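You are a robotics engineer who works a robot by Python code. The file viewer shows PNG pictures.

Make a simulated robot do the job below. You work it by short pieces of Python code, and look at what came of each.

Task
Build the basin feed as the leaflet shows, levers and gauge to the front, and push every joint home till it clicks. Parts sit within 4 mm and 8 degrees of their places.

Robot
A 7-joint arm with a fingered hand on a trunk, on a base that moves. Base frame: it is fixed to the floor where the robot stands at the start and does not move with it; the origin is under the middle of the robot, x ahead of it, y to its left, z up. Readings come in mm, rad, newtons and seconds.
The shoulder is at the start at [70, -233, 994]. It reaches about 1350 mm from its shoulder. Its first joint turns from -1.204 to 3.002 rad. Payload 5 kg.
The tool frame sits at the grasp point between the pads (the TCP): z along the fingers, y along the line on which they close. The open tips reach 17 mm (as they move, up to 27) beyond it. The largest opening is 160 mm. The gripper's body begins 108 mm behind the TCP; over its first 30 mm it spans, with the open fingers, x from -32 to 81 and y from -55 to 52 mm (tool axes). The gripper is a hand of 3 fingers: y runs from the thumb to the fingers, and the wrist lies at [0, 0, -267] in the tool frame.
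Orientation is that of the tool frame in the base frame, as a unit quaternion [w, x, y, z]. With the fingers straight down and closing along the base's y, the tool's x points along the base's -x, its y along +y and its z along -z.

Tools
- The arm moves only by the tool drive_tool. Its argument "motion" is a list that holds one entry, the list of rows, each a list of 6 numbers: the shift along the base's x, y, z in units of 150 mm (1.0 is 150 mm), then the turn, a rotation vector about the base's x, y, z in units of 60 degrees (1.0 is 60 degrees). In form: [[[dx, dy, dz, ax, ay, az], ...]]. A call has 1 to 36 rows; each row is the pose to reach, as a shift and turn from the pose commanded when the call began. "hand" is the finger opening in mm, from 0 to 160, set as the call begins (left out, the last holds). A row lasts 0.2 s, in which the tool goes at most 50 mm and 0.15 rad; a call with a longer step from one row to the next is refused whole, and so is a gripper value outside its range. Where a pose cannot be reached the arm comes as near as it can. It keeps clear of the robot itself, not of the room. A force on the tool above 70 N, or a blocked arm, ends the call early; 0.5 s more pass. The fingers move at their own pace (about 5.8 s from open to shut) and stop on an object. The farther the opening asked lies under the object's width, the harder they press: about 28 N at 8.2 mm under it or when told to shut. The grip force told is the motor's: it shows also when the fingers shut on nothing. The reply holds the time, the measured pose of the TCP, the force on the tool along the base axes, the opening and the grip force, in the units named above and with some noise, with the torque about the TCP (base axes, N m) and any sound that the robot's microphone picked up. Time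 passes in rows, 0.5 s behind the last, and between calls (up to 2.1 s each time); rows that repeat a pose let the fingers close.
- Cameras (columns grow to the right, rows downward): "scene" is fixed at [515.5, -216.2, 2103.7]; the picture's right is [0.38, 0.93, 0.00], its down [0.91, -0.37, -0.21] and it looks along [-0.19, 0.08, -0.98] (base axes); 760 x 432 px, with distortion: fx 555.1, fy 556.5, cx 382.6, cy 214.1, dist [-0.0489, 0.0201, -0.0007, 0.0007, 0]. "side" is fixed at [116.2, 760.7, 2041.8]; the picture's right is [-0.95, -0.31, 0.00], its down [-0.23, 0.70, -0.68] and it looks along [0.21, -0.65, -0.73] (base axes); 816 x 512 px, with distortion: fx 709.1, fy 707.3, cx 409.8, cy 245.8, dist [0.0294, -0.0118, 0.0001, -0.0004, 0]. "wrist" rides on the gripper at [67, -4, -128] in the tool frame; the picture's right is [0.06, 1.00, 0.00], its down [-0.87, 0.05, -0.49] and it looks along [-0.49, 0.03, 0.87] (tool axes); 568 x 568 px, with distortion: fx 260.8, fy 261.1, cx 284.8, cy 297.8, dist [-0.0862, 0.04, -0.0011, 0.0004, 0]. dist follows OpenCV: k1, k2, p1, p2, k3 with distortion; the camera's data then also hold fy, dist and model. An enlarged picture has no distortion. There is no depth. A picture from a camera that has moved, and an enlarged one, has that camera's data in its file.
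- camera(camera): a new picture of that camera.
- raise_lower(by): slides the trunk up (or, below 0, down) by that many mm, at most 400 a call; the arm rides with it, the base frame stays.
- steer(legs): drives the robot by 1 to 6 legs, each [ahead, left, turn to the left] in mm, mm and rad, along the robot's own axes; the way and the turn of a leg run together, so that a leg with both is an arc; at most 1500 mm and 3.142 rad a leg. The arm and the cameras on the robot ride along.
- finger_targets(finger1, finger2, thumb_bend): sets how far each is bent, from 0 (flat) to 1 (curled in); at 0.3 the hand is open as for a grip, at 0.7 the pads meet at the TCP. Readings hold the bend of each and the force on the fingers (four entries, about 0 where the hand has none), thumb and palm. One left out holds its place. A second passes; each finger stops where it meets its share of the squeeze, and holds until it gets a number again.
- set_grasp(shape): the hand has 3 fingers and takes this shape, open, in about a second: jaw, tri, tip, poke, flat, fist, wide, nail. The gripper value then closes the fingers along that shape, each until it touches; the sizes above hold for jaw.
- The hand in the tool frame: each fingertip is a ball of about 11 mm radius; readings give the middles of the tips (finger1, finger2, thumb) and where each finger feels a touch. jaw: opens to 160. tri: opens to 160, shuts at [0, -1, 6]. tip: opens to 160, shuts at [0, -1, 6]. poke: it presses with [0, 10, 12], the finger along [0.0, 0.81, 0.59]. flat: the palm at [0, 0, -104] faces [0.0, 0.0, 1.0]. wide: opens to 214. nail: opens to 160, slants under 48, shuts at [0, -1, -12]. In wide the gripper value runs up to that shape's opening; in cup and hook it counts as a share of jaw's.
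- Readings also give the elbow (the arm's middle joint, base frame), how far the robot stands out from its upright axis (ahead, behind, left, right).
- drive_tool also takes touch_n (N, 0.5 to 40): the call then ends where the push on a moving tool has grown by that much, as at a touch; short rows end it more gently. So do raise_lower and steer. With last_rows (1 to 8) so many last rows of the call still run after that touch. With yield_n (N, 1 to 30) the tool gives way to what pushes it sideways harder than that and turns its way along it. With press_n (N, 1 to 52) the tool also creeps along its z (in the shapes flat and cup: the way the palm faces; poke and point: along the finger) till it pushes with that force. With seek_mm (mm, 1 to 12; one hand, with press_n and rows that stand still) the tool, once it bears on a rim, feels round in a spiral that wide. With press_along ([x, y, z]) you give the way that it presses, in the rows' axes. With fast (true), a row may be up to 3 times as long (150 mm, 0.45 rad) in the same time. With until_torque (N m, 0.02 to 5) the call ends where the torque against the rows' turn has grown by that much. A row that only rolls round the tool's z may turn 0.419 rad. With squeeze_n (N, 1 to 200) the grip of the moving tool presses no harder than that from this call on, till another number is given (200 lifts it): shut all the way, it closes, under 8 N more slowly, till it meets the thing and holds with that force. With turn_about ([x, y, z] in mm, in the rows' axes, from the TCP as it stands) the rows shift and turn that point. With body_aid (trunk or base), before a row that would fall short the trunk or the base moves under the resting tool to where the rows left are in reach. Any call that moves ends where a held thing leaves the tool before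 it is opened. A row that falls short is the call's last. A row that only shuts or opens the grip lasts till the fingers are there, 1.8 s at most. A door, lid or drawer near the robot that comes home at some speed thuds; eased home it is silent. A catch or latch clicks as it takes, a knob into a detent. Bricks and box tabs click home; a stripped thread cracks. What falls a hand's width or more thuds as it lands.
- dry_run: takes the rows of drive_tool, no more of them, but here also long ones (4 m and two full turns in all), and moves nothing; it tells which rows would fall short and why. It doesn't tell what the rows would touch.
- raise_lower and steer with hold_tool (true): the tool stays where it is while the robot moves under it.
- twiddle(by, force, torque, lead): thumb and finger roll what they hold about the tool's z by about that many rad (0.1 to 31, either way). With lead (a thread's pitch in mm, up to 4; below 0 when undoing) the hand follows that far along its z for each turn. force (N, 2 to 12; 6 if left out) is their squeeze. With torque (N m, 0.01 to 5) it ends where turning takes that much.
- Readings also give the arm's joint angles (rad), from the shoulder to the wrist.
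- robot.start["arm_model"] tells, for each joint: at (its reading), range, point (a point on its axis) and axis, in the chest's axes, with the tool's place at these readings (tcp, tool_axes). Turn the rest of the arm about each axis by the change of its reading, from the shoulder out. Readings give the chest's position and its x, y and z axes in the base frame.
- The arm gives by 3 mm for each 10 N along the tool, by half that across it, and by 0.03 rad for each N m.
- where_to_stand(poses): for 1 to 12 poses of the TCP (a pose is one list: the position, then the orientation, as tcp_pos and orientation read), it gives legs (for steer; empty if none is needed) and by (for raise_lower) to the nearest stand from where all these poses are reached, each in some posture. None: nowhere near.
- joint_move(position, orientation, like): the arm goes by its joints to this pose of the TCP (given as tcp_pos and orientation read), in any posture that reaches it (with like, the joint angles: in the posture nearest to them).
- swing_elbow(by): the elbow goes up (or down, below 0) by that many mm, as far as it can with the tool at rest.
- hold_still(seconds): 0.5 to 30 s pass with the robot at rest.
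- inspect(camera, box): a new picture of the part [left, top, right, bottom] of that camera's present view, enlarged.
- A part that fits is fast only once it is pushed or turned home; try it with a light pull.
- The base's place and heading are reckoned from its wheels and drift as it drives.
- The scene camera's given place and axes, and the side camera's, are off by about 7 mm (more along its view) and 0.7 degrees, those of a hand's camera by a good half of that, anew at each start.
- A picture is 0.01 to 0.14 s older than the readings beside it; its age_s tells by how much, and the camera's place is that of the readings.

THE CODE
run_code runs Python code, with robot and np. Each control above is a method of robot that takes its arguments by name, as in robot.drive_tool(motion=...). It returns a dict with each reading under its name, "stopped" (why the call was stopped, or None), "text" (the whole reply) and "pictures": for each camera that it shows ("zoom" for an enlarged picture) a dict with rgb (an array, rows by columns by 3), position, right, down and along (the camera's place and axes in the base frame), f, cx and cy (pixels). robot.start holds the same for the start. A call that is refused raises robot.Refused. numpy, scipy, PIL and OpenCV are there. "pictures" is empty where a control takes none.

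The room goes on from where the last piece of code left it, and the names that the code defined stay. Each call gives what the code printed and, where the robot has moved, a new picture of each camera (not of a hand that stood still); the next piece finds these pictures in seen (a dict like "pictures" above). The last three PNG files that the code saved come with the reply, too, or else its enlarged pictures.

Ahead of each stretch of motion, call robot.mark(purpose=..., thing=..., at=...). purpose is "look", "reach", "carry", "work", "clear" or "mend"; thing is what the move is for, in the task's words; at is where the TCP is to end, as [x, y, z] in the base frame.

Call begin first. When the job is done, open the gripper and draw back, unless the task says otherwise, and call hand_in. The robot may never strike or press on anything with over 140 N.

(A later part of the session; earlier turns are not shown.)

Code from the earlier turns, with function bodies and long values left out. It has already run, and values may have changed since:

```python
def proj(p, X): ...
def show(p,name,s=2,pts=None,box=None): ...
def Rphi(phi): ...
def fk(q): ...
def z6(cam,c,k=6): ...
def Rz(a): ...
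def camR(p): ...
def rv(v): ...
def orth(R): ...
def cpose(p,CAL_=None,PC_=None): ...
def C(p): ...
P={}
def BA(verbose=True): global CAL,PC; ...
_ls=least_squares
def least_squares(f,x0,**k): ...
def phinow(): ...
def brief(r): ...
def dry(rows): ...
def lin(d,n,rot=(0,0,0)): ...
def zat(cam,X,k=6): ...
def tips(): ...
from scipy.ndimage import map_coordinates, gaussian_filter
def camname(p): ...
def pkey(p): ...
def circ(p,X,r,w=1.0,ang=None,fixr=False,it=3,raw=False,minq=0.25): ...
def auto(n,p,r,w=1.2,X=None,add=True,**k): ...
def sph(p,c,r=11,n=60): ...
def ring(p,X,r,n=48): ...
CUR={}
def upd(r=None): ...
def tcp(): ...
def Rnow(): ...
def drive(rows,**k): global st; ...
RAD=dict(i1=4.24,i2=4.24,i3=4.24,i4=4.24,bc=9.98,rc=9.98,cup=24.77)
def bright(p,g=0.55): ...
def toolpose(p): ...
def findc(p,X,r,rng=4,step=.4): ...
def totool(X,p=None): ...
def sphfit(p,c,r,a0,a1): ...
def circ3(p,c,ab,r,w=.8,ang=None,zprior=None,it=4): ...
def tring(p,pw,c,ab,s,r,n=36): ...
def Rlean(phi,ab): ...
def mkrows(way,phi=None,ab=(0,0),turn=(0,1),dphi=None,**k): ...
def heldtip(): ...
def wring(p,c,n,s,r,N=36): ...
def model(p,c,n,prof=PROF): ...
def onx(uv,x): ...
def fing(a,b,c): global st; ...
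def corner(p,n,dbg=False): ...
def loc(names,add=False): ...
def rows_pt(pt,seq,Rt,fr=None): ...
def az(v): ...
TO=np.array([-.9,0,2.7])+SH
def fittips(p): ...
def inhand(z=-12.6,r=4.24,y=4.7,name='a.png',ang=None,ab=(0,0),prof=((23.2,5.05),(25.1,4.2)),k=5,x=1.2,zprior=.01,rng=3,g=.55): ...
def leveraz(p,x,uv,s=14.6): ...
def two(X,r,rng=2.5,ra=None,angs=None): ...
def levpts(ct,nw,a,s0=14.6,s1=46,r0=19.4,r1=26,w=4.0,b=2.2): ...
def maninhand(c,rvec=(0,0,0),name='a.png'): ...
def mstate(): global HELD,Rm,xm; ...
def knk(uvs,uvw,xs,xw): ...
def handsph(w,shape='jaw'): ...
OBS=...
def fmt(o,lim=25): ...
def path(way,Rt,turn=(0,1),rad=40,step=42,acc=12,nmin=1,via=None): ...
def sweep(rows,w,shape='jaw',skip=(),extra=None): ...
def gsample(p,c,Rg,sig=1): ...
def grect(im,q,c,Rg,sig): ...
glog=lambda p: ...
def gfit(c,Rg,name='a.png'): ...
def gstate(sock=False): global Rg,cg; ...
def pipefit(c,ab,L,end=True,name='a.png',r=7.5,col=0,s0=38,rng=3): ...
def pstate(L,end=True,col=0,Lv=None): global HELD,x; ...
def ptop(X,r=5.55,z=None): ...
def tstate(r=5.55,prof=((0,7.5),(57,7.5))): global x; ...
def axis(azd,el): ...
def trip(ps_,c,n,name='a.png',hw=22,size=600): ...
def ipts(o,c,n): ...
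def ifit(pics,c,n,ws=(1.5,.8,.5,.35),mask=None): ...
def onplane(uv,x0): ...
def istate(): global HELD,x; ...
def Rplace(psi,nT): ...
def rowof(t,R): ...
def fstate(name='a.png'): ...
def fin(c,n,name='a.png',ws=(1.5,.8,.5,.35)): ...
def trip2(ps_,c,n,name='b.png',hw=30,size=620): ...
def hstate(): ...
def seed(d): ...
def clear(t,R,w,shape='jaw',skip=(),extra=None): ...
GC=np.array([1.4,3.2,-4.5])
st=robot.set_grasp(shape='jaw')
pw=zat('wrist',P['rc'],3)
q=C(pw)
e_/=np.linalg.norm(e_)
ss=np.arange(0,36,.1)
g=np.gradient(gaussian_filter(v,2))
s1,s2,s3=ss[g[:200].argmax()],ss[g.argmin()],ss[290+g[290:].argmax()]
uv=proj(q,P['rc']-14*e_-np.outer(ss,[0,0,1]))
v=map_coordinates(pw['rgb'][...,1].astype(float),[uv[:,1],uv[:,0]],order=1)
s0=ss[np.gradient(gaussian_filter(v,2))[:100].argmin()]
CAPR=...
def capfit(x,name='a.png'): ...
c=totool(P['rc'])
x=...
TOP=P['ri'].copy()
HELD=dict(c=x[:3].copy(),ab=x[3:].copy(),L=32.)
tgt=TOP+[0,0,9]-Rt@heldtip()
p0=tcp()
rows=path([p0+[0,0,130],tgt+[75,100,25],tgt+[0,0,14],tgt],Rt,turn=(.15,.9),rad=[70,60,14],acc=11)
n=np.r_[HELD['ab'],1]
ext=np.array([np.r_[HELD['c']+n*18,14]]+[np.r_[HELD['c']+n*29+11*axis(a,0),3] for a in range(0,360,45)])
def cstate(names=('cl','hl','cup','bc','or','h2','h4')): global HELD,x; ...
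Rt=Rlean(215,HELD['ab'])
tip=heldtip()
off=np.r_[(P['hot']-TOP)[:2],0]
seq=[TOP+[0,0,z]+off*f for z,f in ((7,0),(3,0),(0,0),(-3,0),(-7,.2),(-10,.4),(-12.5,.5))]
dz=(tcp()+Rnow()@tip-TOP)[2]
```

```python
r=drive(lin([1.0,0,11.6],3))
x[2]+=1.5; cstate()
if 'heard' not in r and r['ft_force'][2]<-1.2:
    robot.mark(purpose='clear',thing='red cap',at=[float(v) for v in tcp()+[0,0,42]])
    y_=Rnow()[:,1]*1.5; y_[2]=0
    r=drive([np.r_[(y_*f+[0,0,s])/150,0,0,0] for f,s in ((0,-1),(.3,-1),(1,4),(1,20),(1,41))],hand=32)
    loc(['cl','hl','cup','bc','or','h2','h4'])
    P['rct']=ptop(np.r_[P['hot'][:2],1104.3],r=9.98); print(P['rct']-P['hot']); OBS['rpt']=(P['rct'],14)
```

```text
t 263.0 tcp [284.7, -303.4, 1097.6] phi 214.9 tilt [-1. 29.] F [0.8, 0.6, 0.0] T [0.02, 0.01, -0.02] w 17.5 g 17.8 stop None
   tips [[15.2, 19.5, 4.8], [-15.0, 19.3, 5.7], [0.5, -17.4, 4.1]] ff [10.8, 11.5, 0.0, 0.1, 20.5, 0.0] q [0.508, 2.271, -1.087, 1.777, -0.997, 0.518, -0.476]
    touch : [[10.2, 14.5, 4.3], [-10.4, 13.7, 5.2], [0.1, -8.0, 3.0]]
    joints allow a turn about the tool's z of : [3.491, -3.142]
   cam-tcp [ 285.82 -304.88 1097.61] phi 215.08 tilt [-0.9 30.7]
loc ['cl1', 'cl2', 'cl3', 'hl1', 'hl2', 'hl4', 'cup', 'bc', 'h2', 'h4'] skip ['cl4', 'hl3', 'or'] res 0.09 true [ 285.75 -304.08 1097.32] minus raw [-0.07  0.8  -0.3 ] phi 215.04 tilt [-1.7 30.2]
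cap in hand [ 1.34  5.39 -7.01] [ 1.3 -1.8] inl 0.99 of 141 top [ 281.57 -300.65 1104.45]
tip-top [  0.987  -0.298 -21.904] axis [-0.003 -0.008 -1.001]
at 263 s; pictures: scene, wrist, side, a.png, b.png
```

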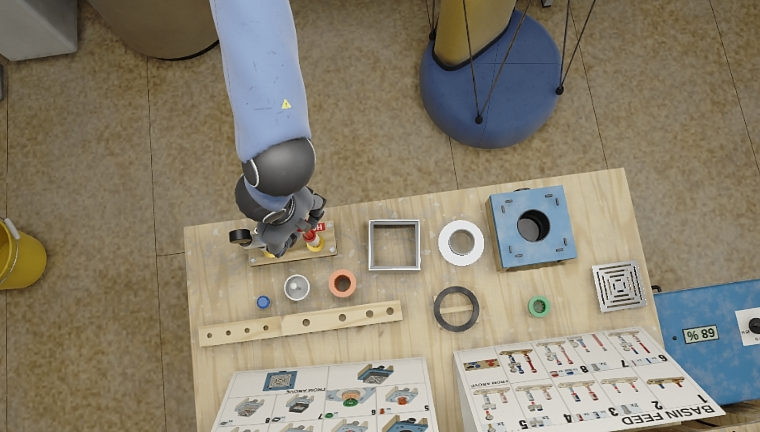

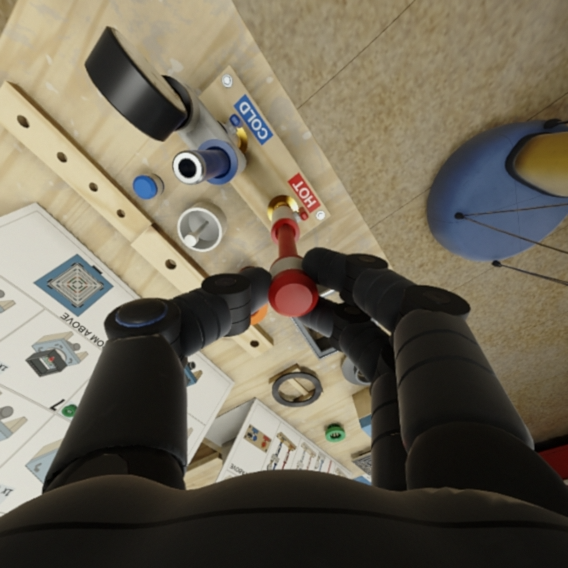

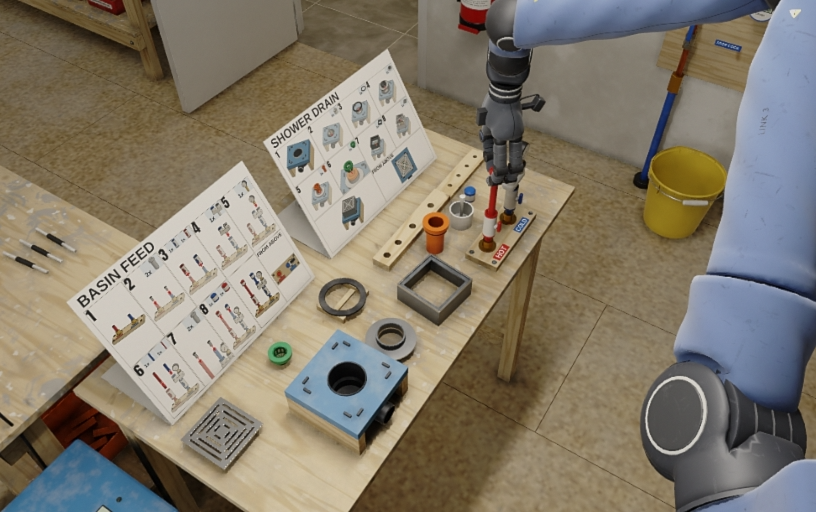

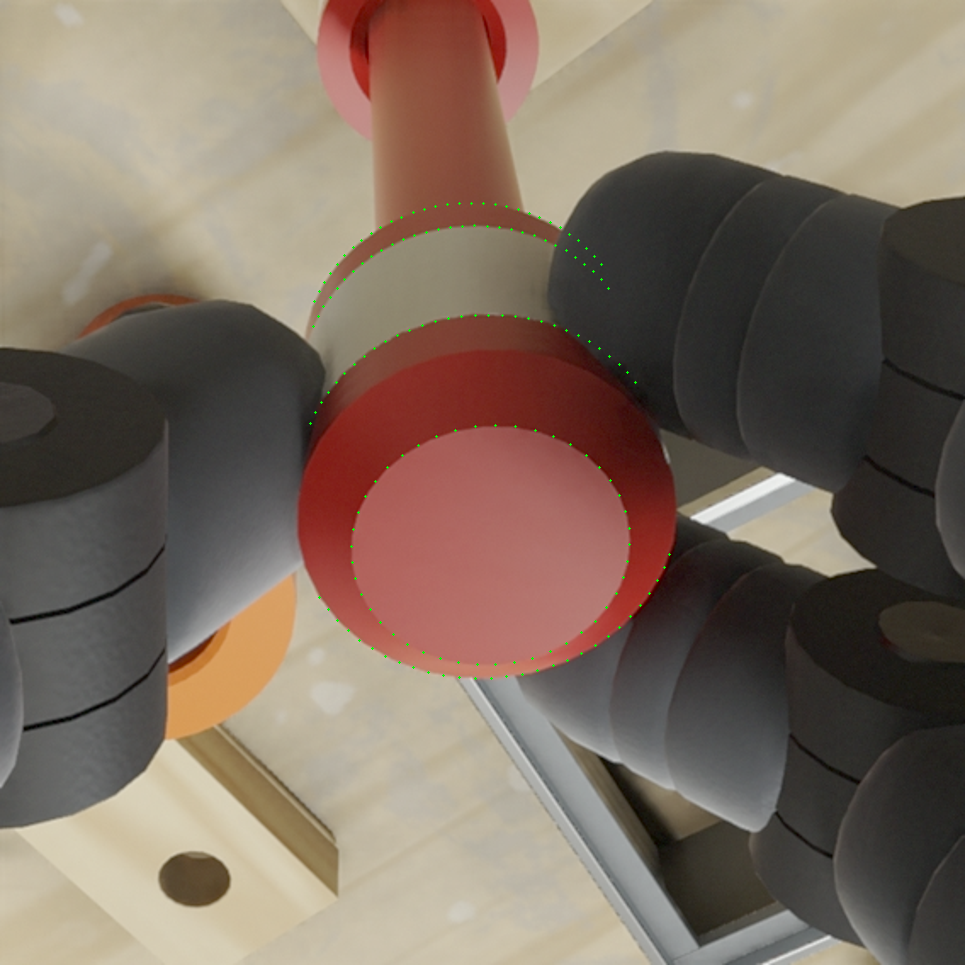

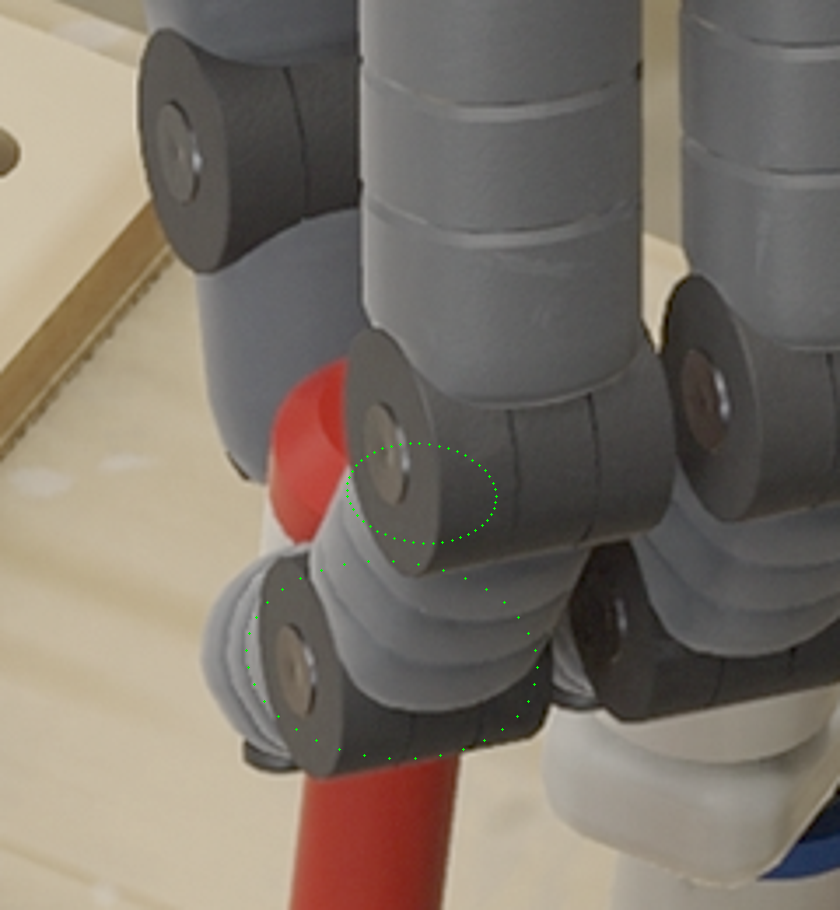

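```python
r=drive(lin([-.2,-1.0,2.0],1))
cstate()
if 'heard' not in r and r['ft_force'][2]<-1.2:
    robot.mark(purpose='clear',thing='red cap',at=[float(v) for v in tcp()+[0,0,42]])
    y_=Rnow()[:,1]*1.5; y_[2]=0
    r=drive([np.r_[(y_*f+[0,0,s])/150,0,0,0] for f,s in ((0,-1),(.3,-1),(1,4),(1,20),(1,41))],hand=30)
    loc(['cl','hl','cup','bc','or','h2','h4'])
    P['rct']=ptop(np.r_[P['hot'][:2],1104.3],r=9.98); print(P['rct']-P['hot']); OBS['rpt']=(P['rct'],14)
P['bc']=np.array([362.3,-454.75,889.0])
best=[]
for ph in range(0,360,5):
  for gz in (-4.5,-2):
    o=clear(P['bc']-Rphi(ph)@[1.4,3.2,gz],Rphi(ph),30,skip=('bc',)); o.pop('table'); best.append((round(float(min(o.values())),1),ph,gz,fmt(o,15)))
for b in sorted(best,key=lambda a:-a[0])[:8]: print(b)
for b in best:
    if 165<=b[1]<=235 and b[2]==-2: print(b)
```

```text
t 263.7 tcp [284.5, -305.0, 1098.4] phi 215.2 tilt [ 0. 32.] F [-0.2, 0.4, -6.3] T [0.01, -0.02, -0.02] w 16.0 g 25.3 stop None
   tips [[16.2, 19.0, 5.6], [-15.3, 17.6, 5.9], [0.5, -17.4, 4.1]] ff [10.0, 11.4, 0.0, 0.0, 19.1, 0.0] q [0.508, 2.272, -1.087, 1.777, -0.997, 0.52, -0.48]
    touch : [[9.8, 14.1, 4.2], [-9.9, 14.3, 5.7], [0.4, -9.1, 3.1]]
    joints allow a turn about the tool's z of : [3.491, -3.142]
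   cam-tcp [ 285.63 -305.99 1097.65] phi 215.11 tilt [ 0.1 30.5]
loc ['cl1', 'cl2', 'cl3', 'hl1', 'hl2', 'hl4', 'cup', 'bc', 'h2', 'h4'] skip ['cl4', 'hl3', 'or'] res 0.13 true [ 285.33 -305.31 1098.23] minus raw [-0.29  0.68  0.57] phi 215.07 tilt [-1.4 30.1]
cap in hand [ 1.51  5.28 -6.32] [ 0.7 -1.9] inl 0.99 of 139 top [ 281.07 -302.04 1104.65]
tip-top [  0.815  -1.59  -21.697] axis [ 0.008 -0.005 -1.001]
t 267.0 tcp [285.3, -304.6, 1141.0] phi 214.9 tilt [ 1. 30.] F [-0.4, 0.1, 0.1] T [-0.01, 0.0, -0.03] w 31.2 g 0.1 stop None
   tips [[15.2, 24.7, 5.6], [-14.7, 25.8, 6.3], [-0.4, -25.7, 4.5]] ff [0.1, 0.0, 0.1, 0.0, 0.0, 0.0] q [0.487, 2.314, -1.04, 1.765, -1.03, 0.574, -0.496]
    joints allow a turn about the tool's z of : [3.491, -2.967]
   cam-tcp [ 284.96 -304.67 1140.81] phi 215.02 tilt [ 1.4 28.1]
loc ['cl1', 'cl2', 'cl3', 'hl1', 'hl2', 'hl4', 'cup', 'bc', 'h2', 'h4'] skip ['cl4', 'hl3', 'or'] res 0.15 true [ 284.8  -303.94 1141.69] minus raw [-0.16  0.73  0.88] phi 215.00 tilt [ 0.1 28.2]
in hand [ 2.77  3.79 37.02] tilt deg [ 1.  -2.7] inl 0.99
top [ 280.36 -301.38 1104.73] on z [ 280.49 -301.25 1104.3 ] axis [ 0.013 -0.02  -1.001]
[ -0.843   0.502 172.591]
(11.0, 325, -2, {'cup': 11.0, 'rack': 11.6, 'rack2': 12.4})
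(10.8, 325, -4.5, {'cup': 10.8, 'rack': 11.0, 'rack2': 11.9})
(9.2, 320, -2, {'rack': 9.2, 'rack2': 10.1, 'cup': 14.9})
(8.5, 320, -4.5, {'rack': 8.5, 'rack2': 9.5, 'cup': 14.7})
(7.7, 330, -2, {'cup': 7.7, 'rack': 14.1, 'rack2': 14.9})
(7.3, 330, -4.5, {'cup': 7.3, 'rack': 13.7, 'rack2': 14.4})
(7.2, 315, -2, {'rack': 7.2, 'rack2': 7.8})
(6.3, 315, -4.5, {'rack': 6.3, 'rack2': 7.1})
(-1.0, 165, -2, {'cup': -1.0, 'knob': 8.3, 'rack2': 9.2, 'rack': 9.9})
(-0.0, 170, -2, {'cup': -0.0, 'knob': 9.0, 'rack2': 11.1, 'rack': 11.9})
(1.6, 175, -2, {'cup': 1.6, 'knob': 10.9, 'rack2': 13.0, 'rack': 14.0})
(3.8, 180, -2, {'cup': 3.8, 'knob': 11.5})
(1.9, 185, -2, {'cup': 1.9, 'knob': 11.1, 'rack2': 13.2})
(0.2, 190, -2, {'cup': 0.2, 'knob': 9.2, 'rack2': 10.8})
(-0.9, 195, -2, {'cup': -0.9, 'knob': 8.3, 'rack2': 8.5})
(-1.2, 200, -2, {'cup': -1.2, 'rack2': 6.3, 'knob': 6.5})
(-1.6, 205, -2, {'cup': -1.6, 'rack2': 4.3, 'knob': 6.4})
(-1.6, 210, -2, {'cup': -1.6, 'rack2': 2.5, 'knob': 9.1})
(-0.2, 215, -2, {'cup': -0.2, 'rack2': 0.9, 'knob': 13.5})
(-0.5, 220, -2, {'rack2': -0.5, 'cup': 2.2})
(-1.7, 225, -2, {'rack2': -1.7, 'cup': 5.4})
(-2.6, 230, -2, {'rack2': -2.6, 'cup': 9.2})
(-3.3, 235, -2, {'rack2': -3.3, 'cup': 13.5})
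at 267 s; pictures: scene, wrist, side, a.png, b.png
```

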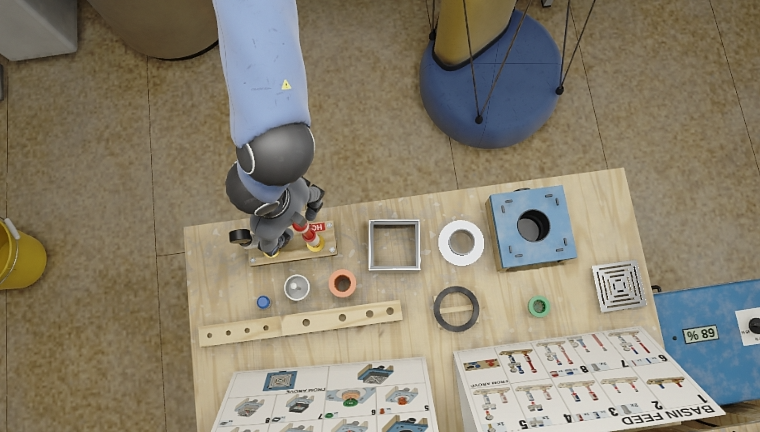

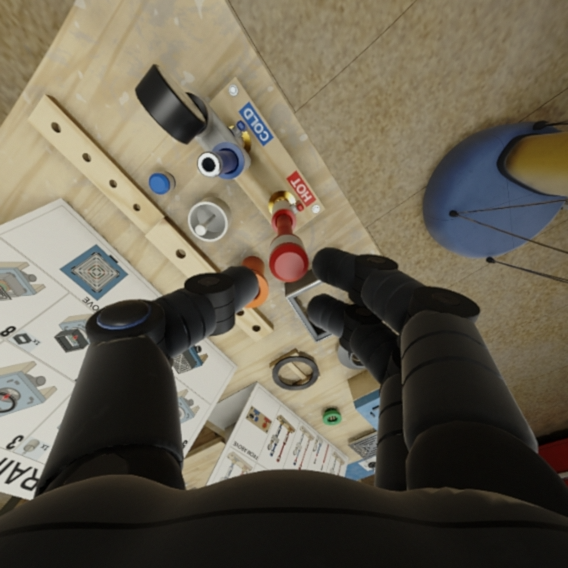

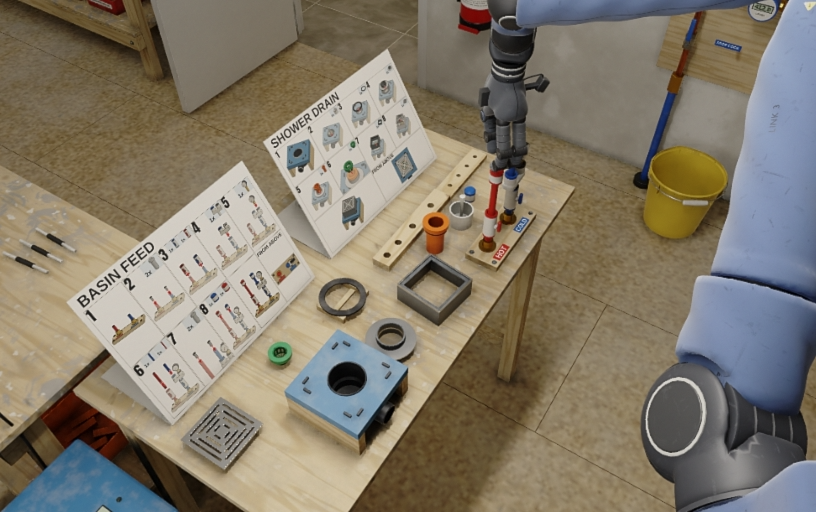

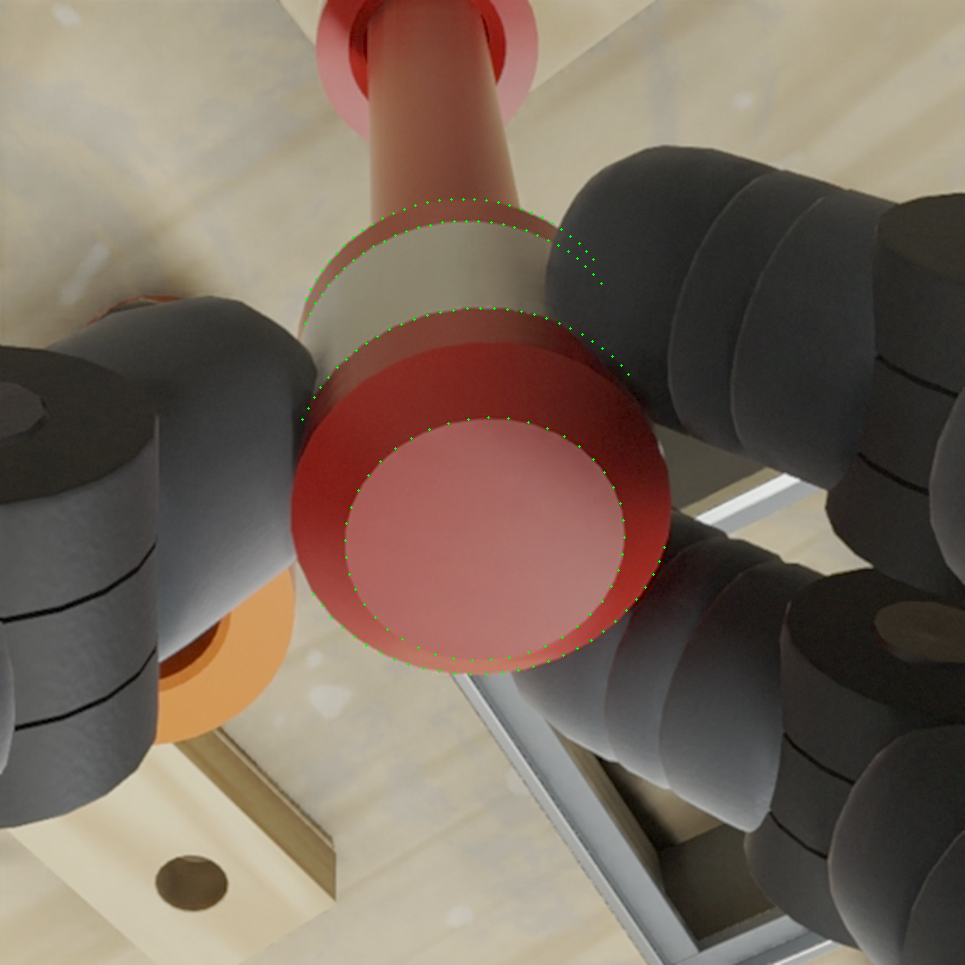

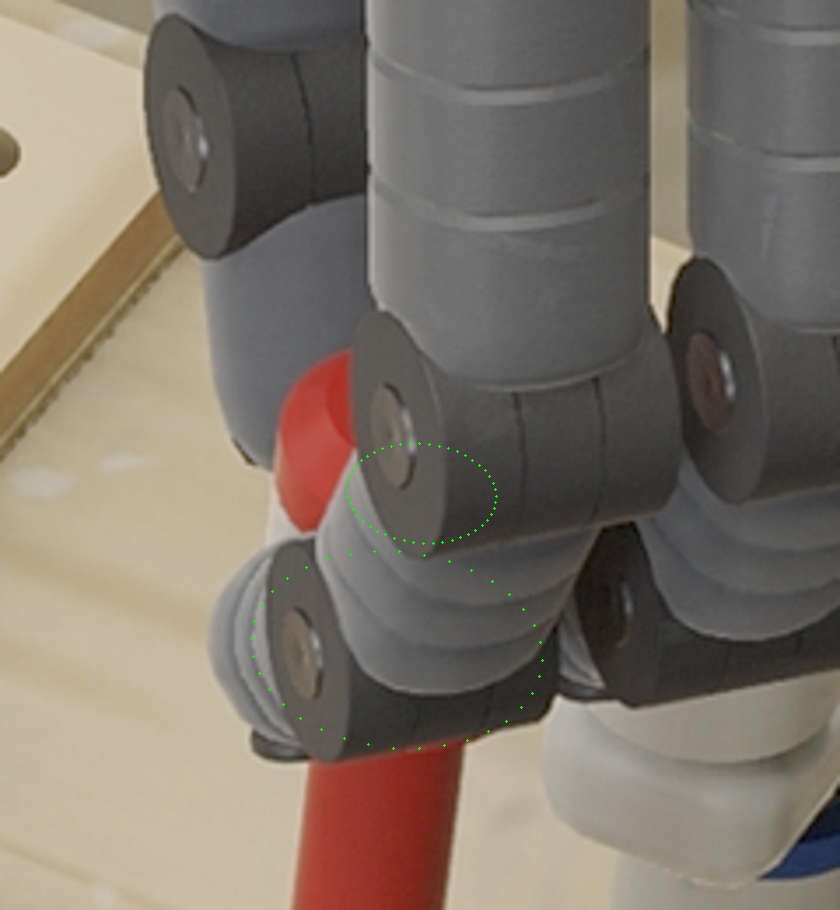

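```python
GC=np.array([1.4,3.6,-4.0]); Rt=Rphi(324); tg=P['bc']-Rt@GC
rows=path([tcp()+[70,-70,0],tg+[0,0,150],tg+[0,0,32]],Rt,turn=(0.03,.85),rad=[50,60],acc=10); sweep(rows,34); dry(rows+[rowof(tg,Rt)]); print(fmt(clear(tg,Rt,34)))
robot.mark(purpose='reach',thing='blue cap',at=[float(v) for v in tg])
r=drive(rows,hand=34.5)
loc(['bc','h1','h2','h3','h4']); print('cap in tool',totool(P['bc']))
print(two(P['bi'],4.22),two(P['rct'],9.98))
```

```text
20 rows, clearances {'bc': 13.5, 'rpt': 18.5, 'cup': 21.5}
21 every row is in reach
fingertips at the last pose, as now bent (base frame): [[360.0, -480.0, 879.0], [335.0, -463.0, 879.0], [378.0, -430.0, 881.0]]
{'bc': 3.4, 'table': 8.7, 'rack': 9.7, 'rack2': 10.6, 'cup': 10.9}
t 271.4 tcp [364.6, -450.8, 915.3] phi 324.1 tilt [-4.  6.] F [0.6, 0.2, 1.1] T [-0.01, 0.04, 0.0] w 36.3 g 0.0 stop None
   tips [[14.9, 28.3, 6.4], [-14.8, 28.1, 5.5], [-0.3, -28.6, 4.5]] ff [0.1, 0.0, 0.1, 0.0, 0.1, 0.0] q [-0.141, 2.025, -1.066, 1.33, -0.403, 0.672, -2.241]
    joints allow a turn about the tool's z of : [5.76, -1.571]
   cam-tcp [ 361.38 -452.09  915.88] phi 324.09 tilt [-4.2  3.9]
loc ['bc', 'h1', 'h2', 'h3', 'h4'] skip [] res 0.05 true [ 360.7  -450.69  915.21] minus raw [-0.68  1.39 -0.67] phi 324.11 tilt [-4.6  5.6]
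cap in tool [ 3.861  2.393 26.181]
   scene [ 260.71 -380.56 1094.7 ] r 4.20 inl 0.43
   side [ 261.26 -379.13 1094.7 ] r 4.15 inl 1.00
  two [ 260.97 -380.5  1093.85] [0.5, 0.5]
   scene [ 280.24 -301.58 1104.3 ] r 9.98 inl 0.97
   side [ 280.09 -301.54 1104.3 ] r 10.03 inl 0.62
  two [ 280.16 -301.61 1104.21] [0.1, 0.1]
[ 260.971 -380.498 1093.852] [ 280.158 -301.605 1104.211]
at 271 s; pictures: scene, wrist, side, 1567_zoom.png, 1568_zoom.png, 1569_zoom.png
```

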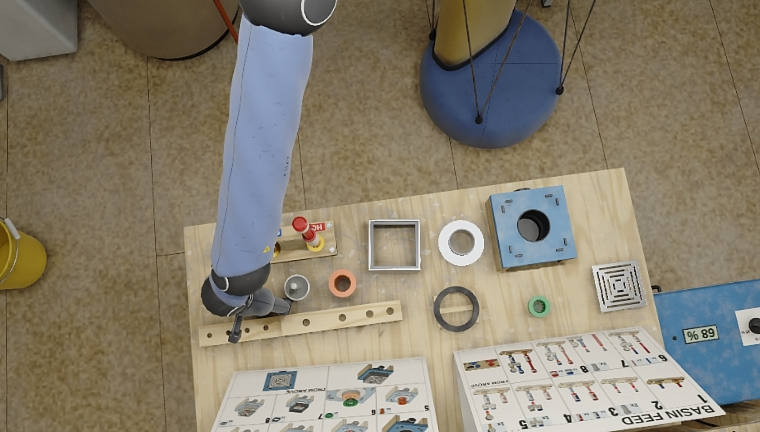

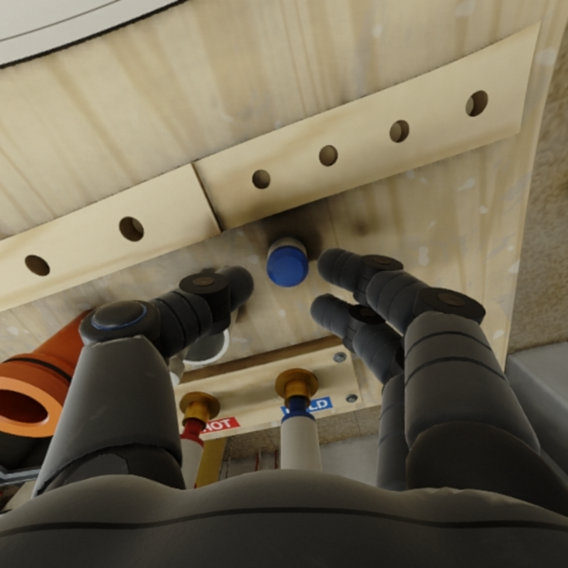

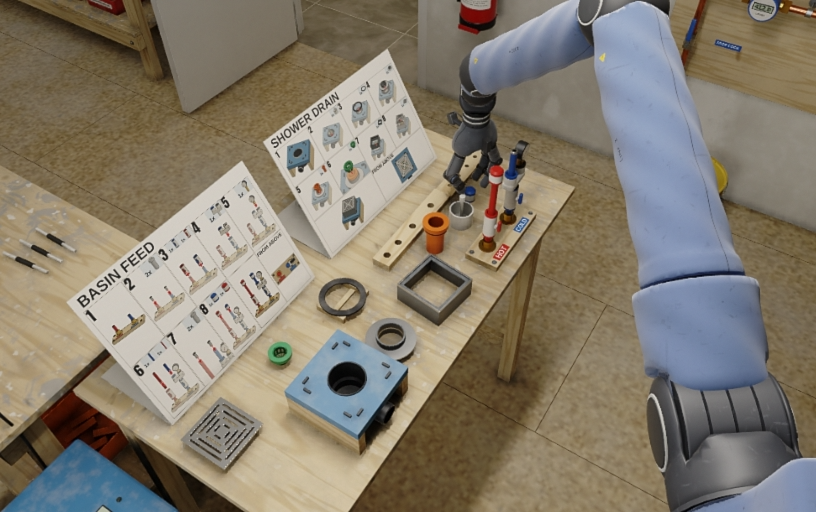

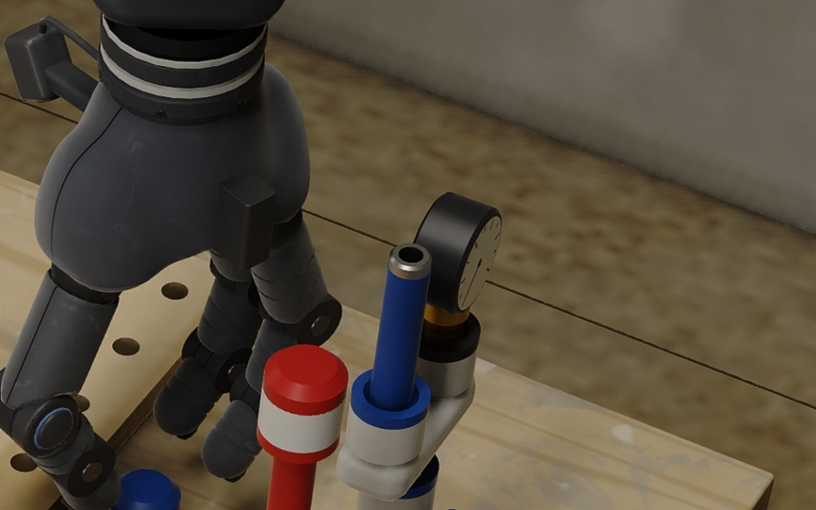

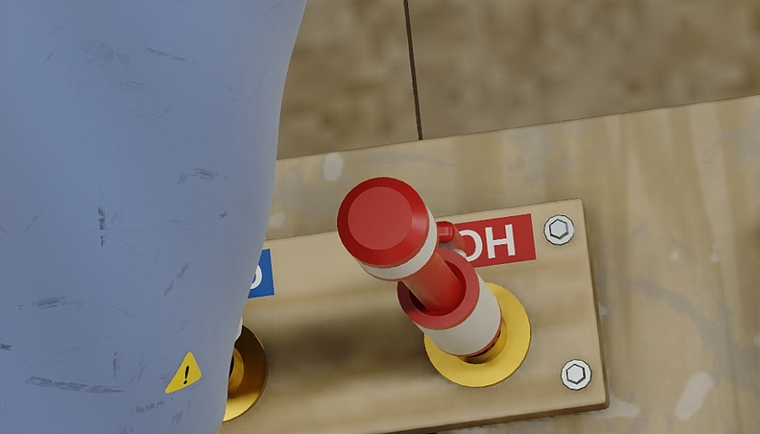

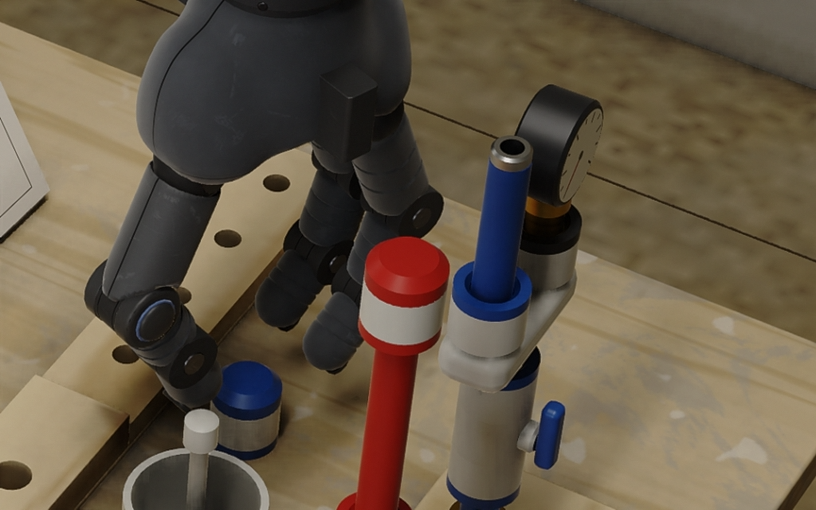

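```python
W=tg+[0,0,267]; E_=np.array(st['elbow'])-[0,0,20]; print(E_)
ds=[]
for k_ in ('rct','bi','gt'):
    X=P[k_]+([0,0,20] if k_=='gt' else 0); d=(E_-W)/np.linalg.norm(E_-W); s=max((X-W)@d,0); ds.append(np.linalg.norm(X-W-d*s))
print(np.round(ds))
P['bi']=np.array([261.4,-379.15,1094.7]); P['rct']=np.array([280.16,-301.6,1104.2])
if min(ds)>100:
    r=drive(rows_pt(GC,[P['bc']+[0,0,z] for z in (27,21,12,4,0)],Rt,fr=[.7,1]))
    loc(['bc','h1','h2','h3','h4']); c=totool(P['bc']); print('cap in tool',c)
    if np.linalg.norm(c-GC)<3:
        d=Rnow()@(c-GC); r=drive([np.r_[d/150,0,0,0]]*4,hand=0,squeeze_n=18)
        RAD.pop('bc'); OBS.pop('bc'); loc(['h1','h2','h3','h4']); x=capfit(np.r_[GC+[0,.7,-.5],0,-.02])
```

```text
[ 108.9 -170.8 1527.5]
[156. 129. 132.]
t 272.8 tcp [364.4, -450.0, 884.7] phi 324.1 tilt [5. 3.] F [-0.2, -0.4, 0.2] T [0.0, 0.01, -0.01] w 36.3 g 0.1 stop None
   tips [[14.9, 28.3, 6.4], [-14.8, 28.1, 5.5], [-0.3, -28.6, 4.5]] ff [0.1, 0.0, 0.1, 0.0, 0.1, 0.0] q [-0.159, 1.986, -1.052, 1.316, -0.393, 0.641, -2.239]
    joints allow a turn about the tool's z of : [5.76, -1.571]
   cam-tcp [ 363.34 -450.16  885.46] phi 324.13 tilt [2.  2.1]
loc ['bc', 'h1', 'h2', 'h3', 'h4'] skip [] res 0.05 true [ 362.17 -450.4   885.21] minus raw [-1.18 -0.24 -0.25] phi 324.09 tilt [1.3 3.5]
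cap in tool [ 2.654  3.433 -3.804]
t 274.0 tcp [366.2, -450.6, 886.6] phi 324.1 tilt [5. 3.] F [-0.6, -0.7, -1.1] T [-0.01, -0.03, -0.01] w 18.4 g 10.3 stop None
   tips [[14.8, 20.1, 6.1], [-14.8, 18.0, 6.0], [0.3, -21.9, 5.6]] ff [1.7, 3.5, 0.0, 0.0, 5.1, 0.1] q [-0.162, 1.984, -1.049, 1.311, -0.394, 0.642, -2.241]
    mean force : [0.19, -0.04, 0.18]
    touch : [[9.1, 12.8, 6.0], [-11.5, 10.6, 4.3], [1.2, -11.7, 5.4]]
    joints allow a turn about the tool's z of : [5.76, -1.571]
   cam-tcp [ 365.56 -451.88  885.79] phi 324.16 tilt [3.8 3. ]
loc ['h1', 'h2', 'h3', 'h4'] skip [] res 0.03 true [ 363.38 -451.31  885.41] minus raw [-2.18  0.57 -0.38] phi 324.10 tilt [2.8 3.5]
cap in hand [ 0.91  3.88 -3.74] [ 2.7 -9.6] inl 0.56 of 112 top [ 361.83 -455.    889.13]
at 274 s; pictures: scene, wrist, side, a.png
```

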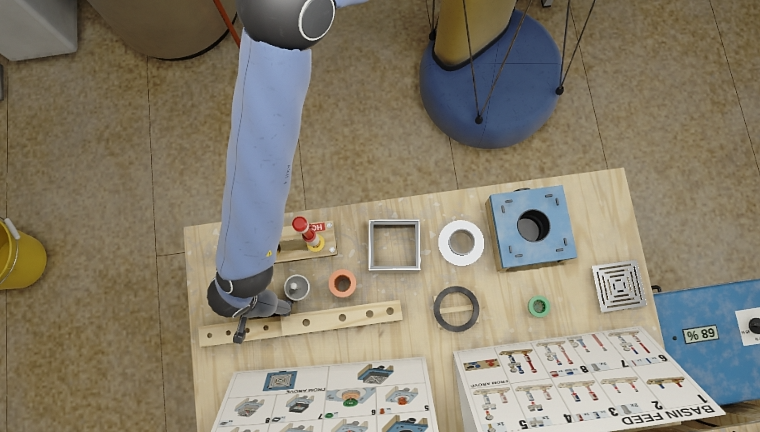

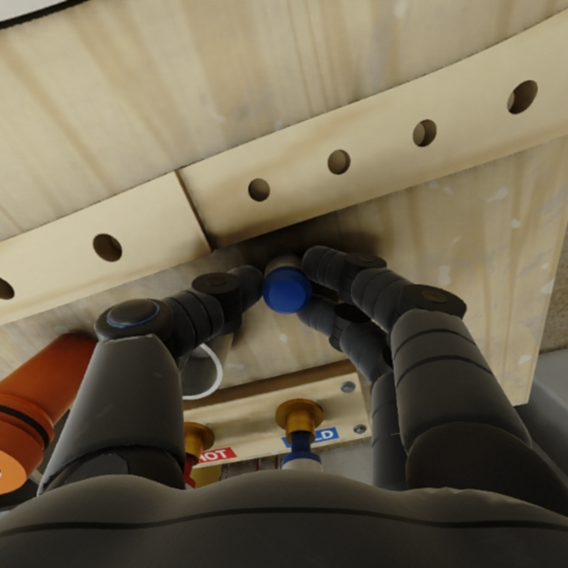

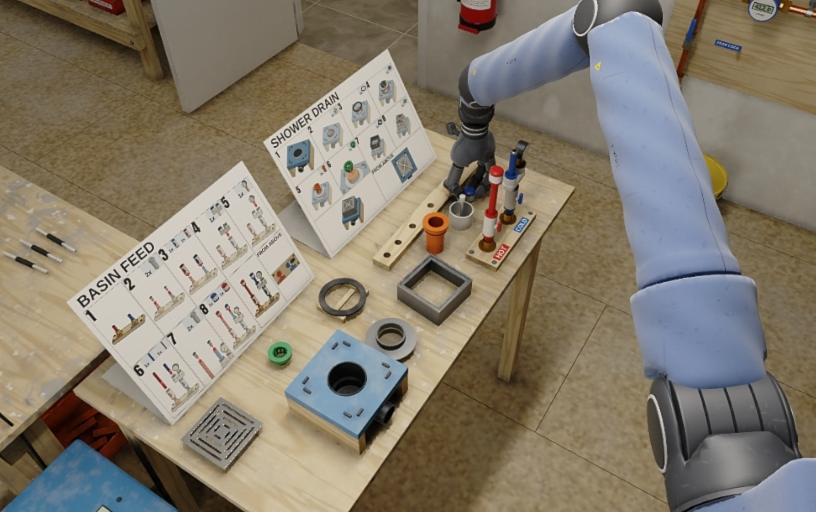

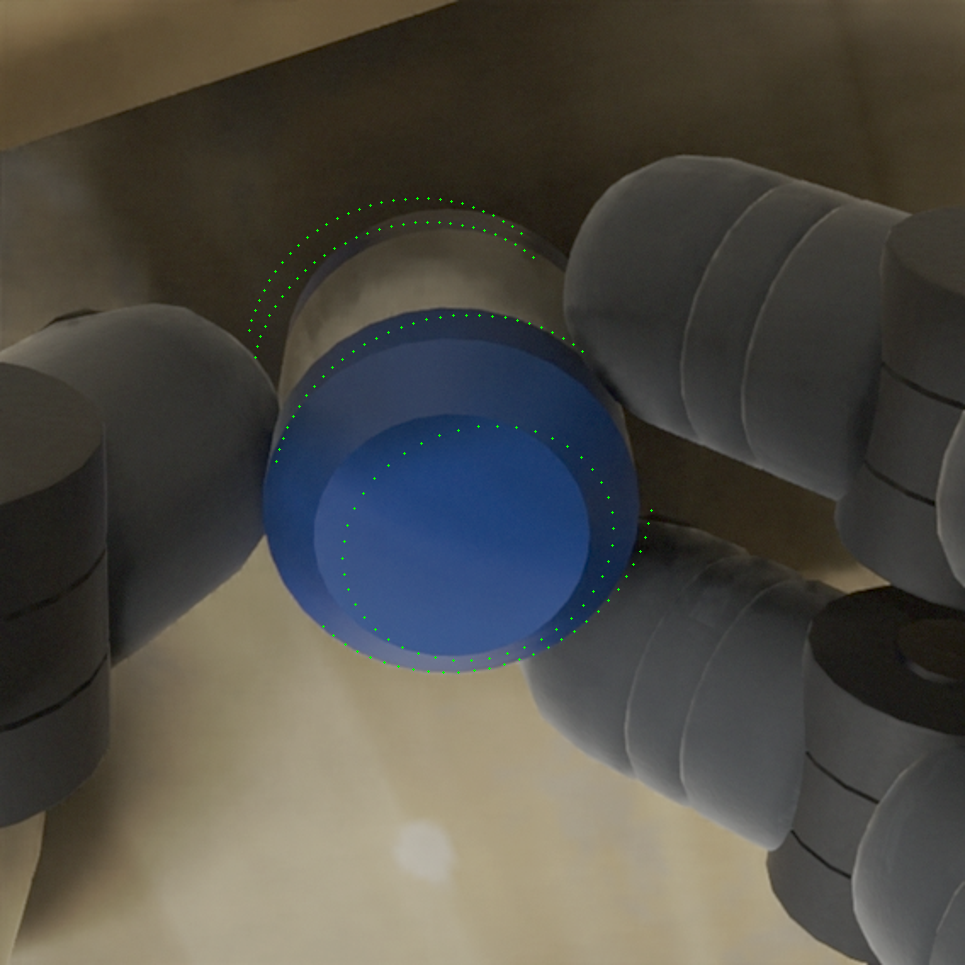

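```python
_capfit=capfit
def capfit(x,name='a.png'):
    t,R=toolpose(CUR['pic']); p=z6('wrist',proj(C(CUR['pic']),t+R@(x[:3]+[0,0,10]))[0],4.5); X=findc(p,t+R@x[:3],9.98,rng=2.5,step=.25)
    return _capfit(np.r_[totool(X,p),x[3:]],name)
x=capfit(np.r_[1.6,2.2,-3.9,0,0])
if np.abs(x[3:]).max()<.06:
    TOP=P['bi'].copy(); HELD=dict(c=x[:3]+[0,.8,-.5],ab=x[3:]-[0,.015],L=32.)
    Rt=Rlean(235,HELD['ab']); tgt=TOP+[0,0,9]-Rt@heldtip(); p0=tcp()
    rows=path([np.r_[p0[:2],tgt[2]+16],tgt+[0,0,14],tgt],Rt,turn=(.15,.9),rad=[70,14],acc=10)
    n=np.r_[HELD['ab'],1]; ext=np.array([np.r_[HELD['c']+n*18,14]]+[np.r_[HELD['c']+n*29+11*axis(a,0),3] for a in range(0,360,45)])
    sweep(rows,17,extra=ext); dry(rows); print([fmt(clear(tgt-[0,0,34],Rt,w),40) for w in (17,31)])
    robot.mark(purpose='carry',thing='blue cap',at=[float(v) for v in tgt-[0,0,31]])
    r=drive(rows)
    x=np.r_[HELD['c'],HELD['ab']]; cstate(('cl','hl','cup','or','h1','h2','h4'))
```

```text
cap in hand [ 1.46  1.83 -3.63] [-0.4 -0. ] inl 0.98 of 151 top [ 363.48 -453.67  889.03]
19 rows, clearances {'table': 1.4, 'bpt': 9.1, 'cup': 13.6, 'rack': 13.7, 'rack2': 13.9}
19 every row is in reach
fingertips at the last pose, as now bent (base frame): [[243.0, -381.0, 1127.0], [261.0, -357.0, 1127.0], [285.0, -393.0, 1127.0]]
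[{'bpt': 3.6, 'gauge': 10.4, 'rpt': 34.8}, {'bpt': 9.2, 'gauge': 13.9, 'rpt': 35.0}]
t 278.3 tcp [266.6, -379.0, 1132.8] phi 235.2 tilt [-28.   1.] F [-0.3, 0.7, 0.1] T [-0.03, 0.03, 0.01] w 18.4 g 18.1 stop None
   tips [[15.2, 18.1, 6.0], [-14.8, 18.0, 6.0], [-0.7, -19.9, 3.5]] ff [6.2, 10.6, 0.0, 0.0, 14.6, 0.0] q [0.407, 2.299, -1.117, 1.623, -0.972, 0.625, -0.955]
    touch : [[8.1, 14.0, 5.4], [-11.2, 11.0, 4.9], [1.1, -10.8, 2.9]]
    joints allow a turn about the tool's z of : [4.014, -2.967]
   cam-tcp [ 267.74 -379.43 1131.31] phi 235.20 tilt [-24.5   3.9]
loc ['cl1', 'cl2', 'cl4', 'hl1', 'cup', 'h1', 'h2', 'h4'] skip ['cl3', 'hl2', 'hl3', 'hl4', 'or'] res 0.10 true [ 267.24 -379.51 1131.8 ] minus raw [-0.5  -0.08  0.49] phi 235.15 tilt [-26.5   4.4]
cap in hand [ 1.05  3.62 -4.83] [ 2.1 -2.4] inl 0.99 of 143 top [ 263.8  -378.32 1136.73]
tip-top [ 2.002 -0.746 10.067] axis [-0.012 -0.049 -1.   ]
at 278 s; pictures: scene, wrist, side, a.png, b.png
```

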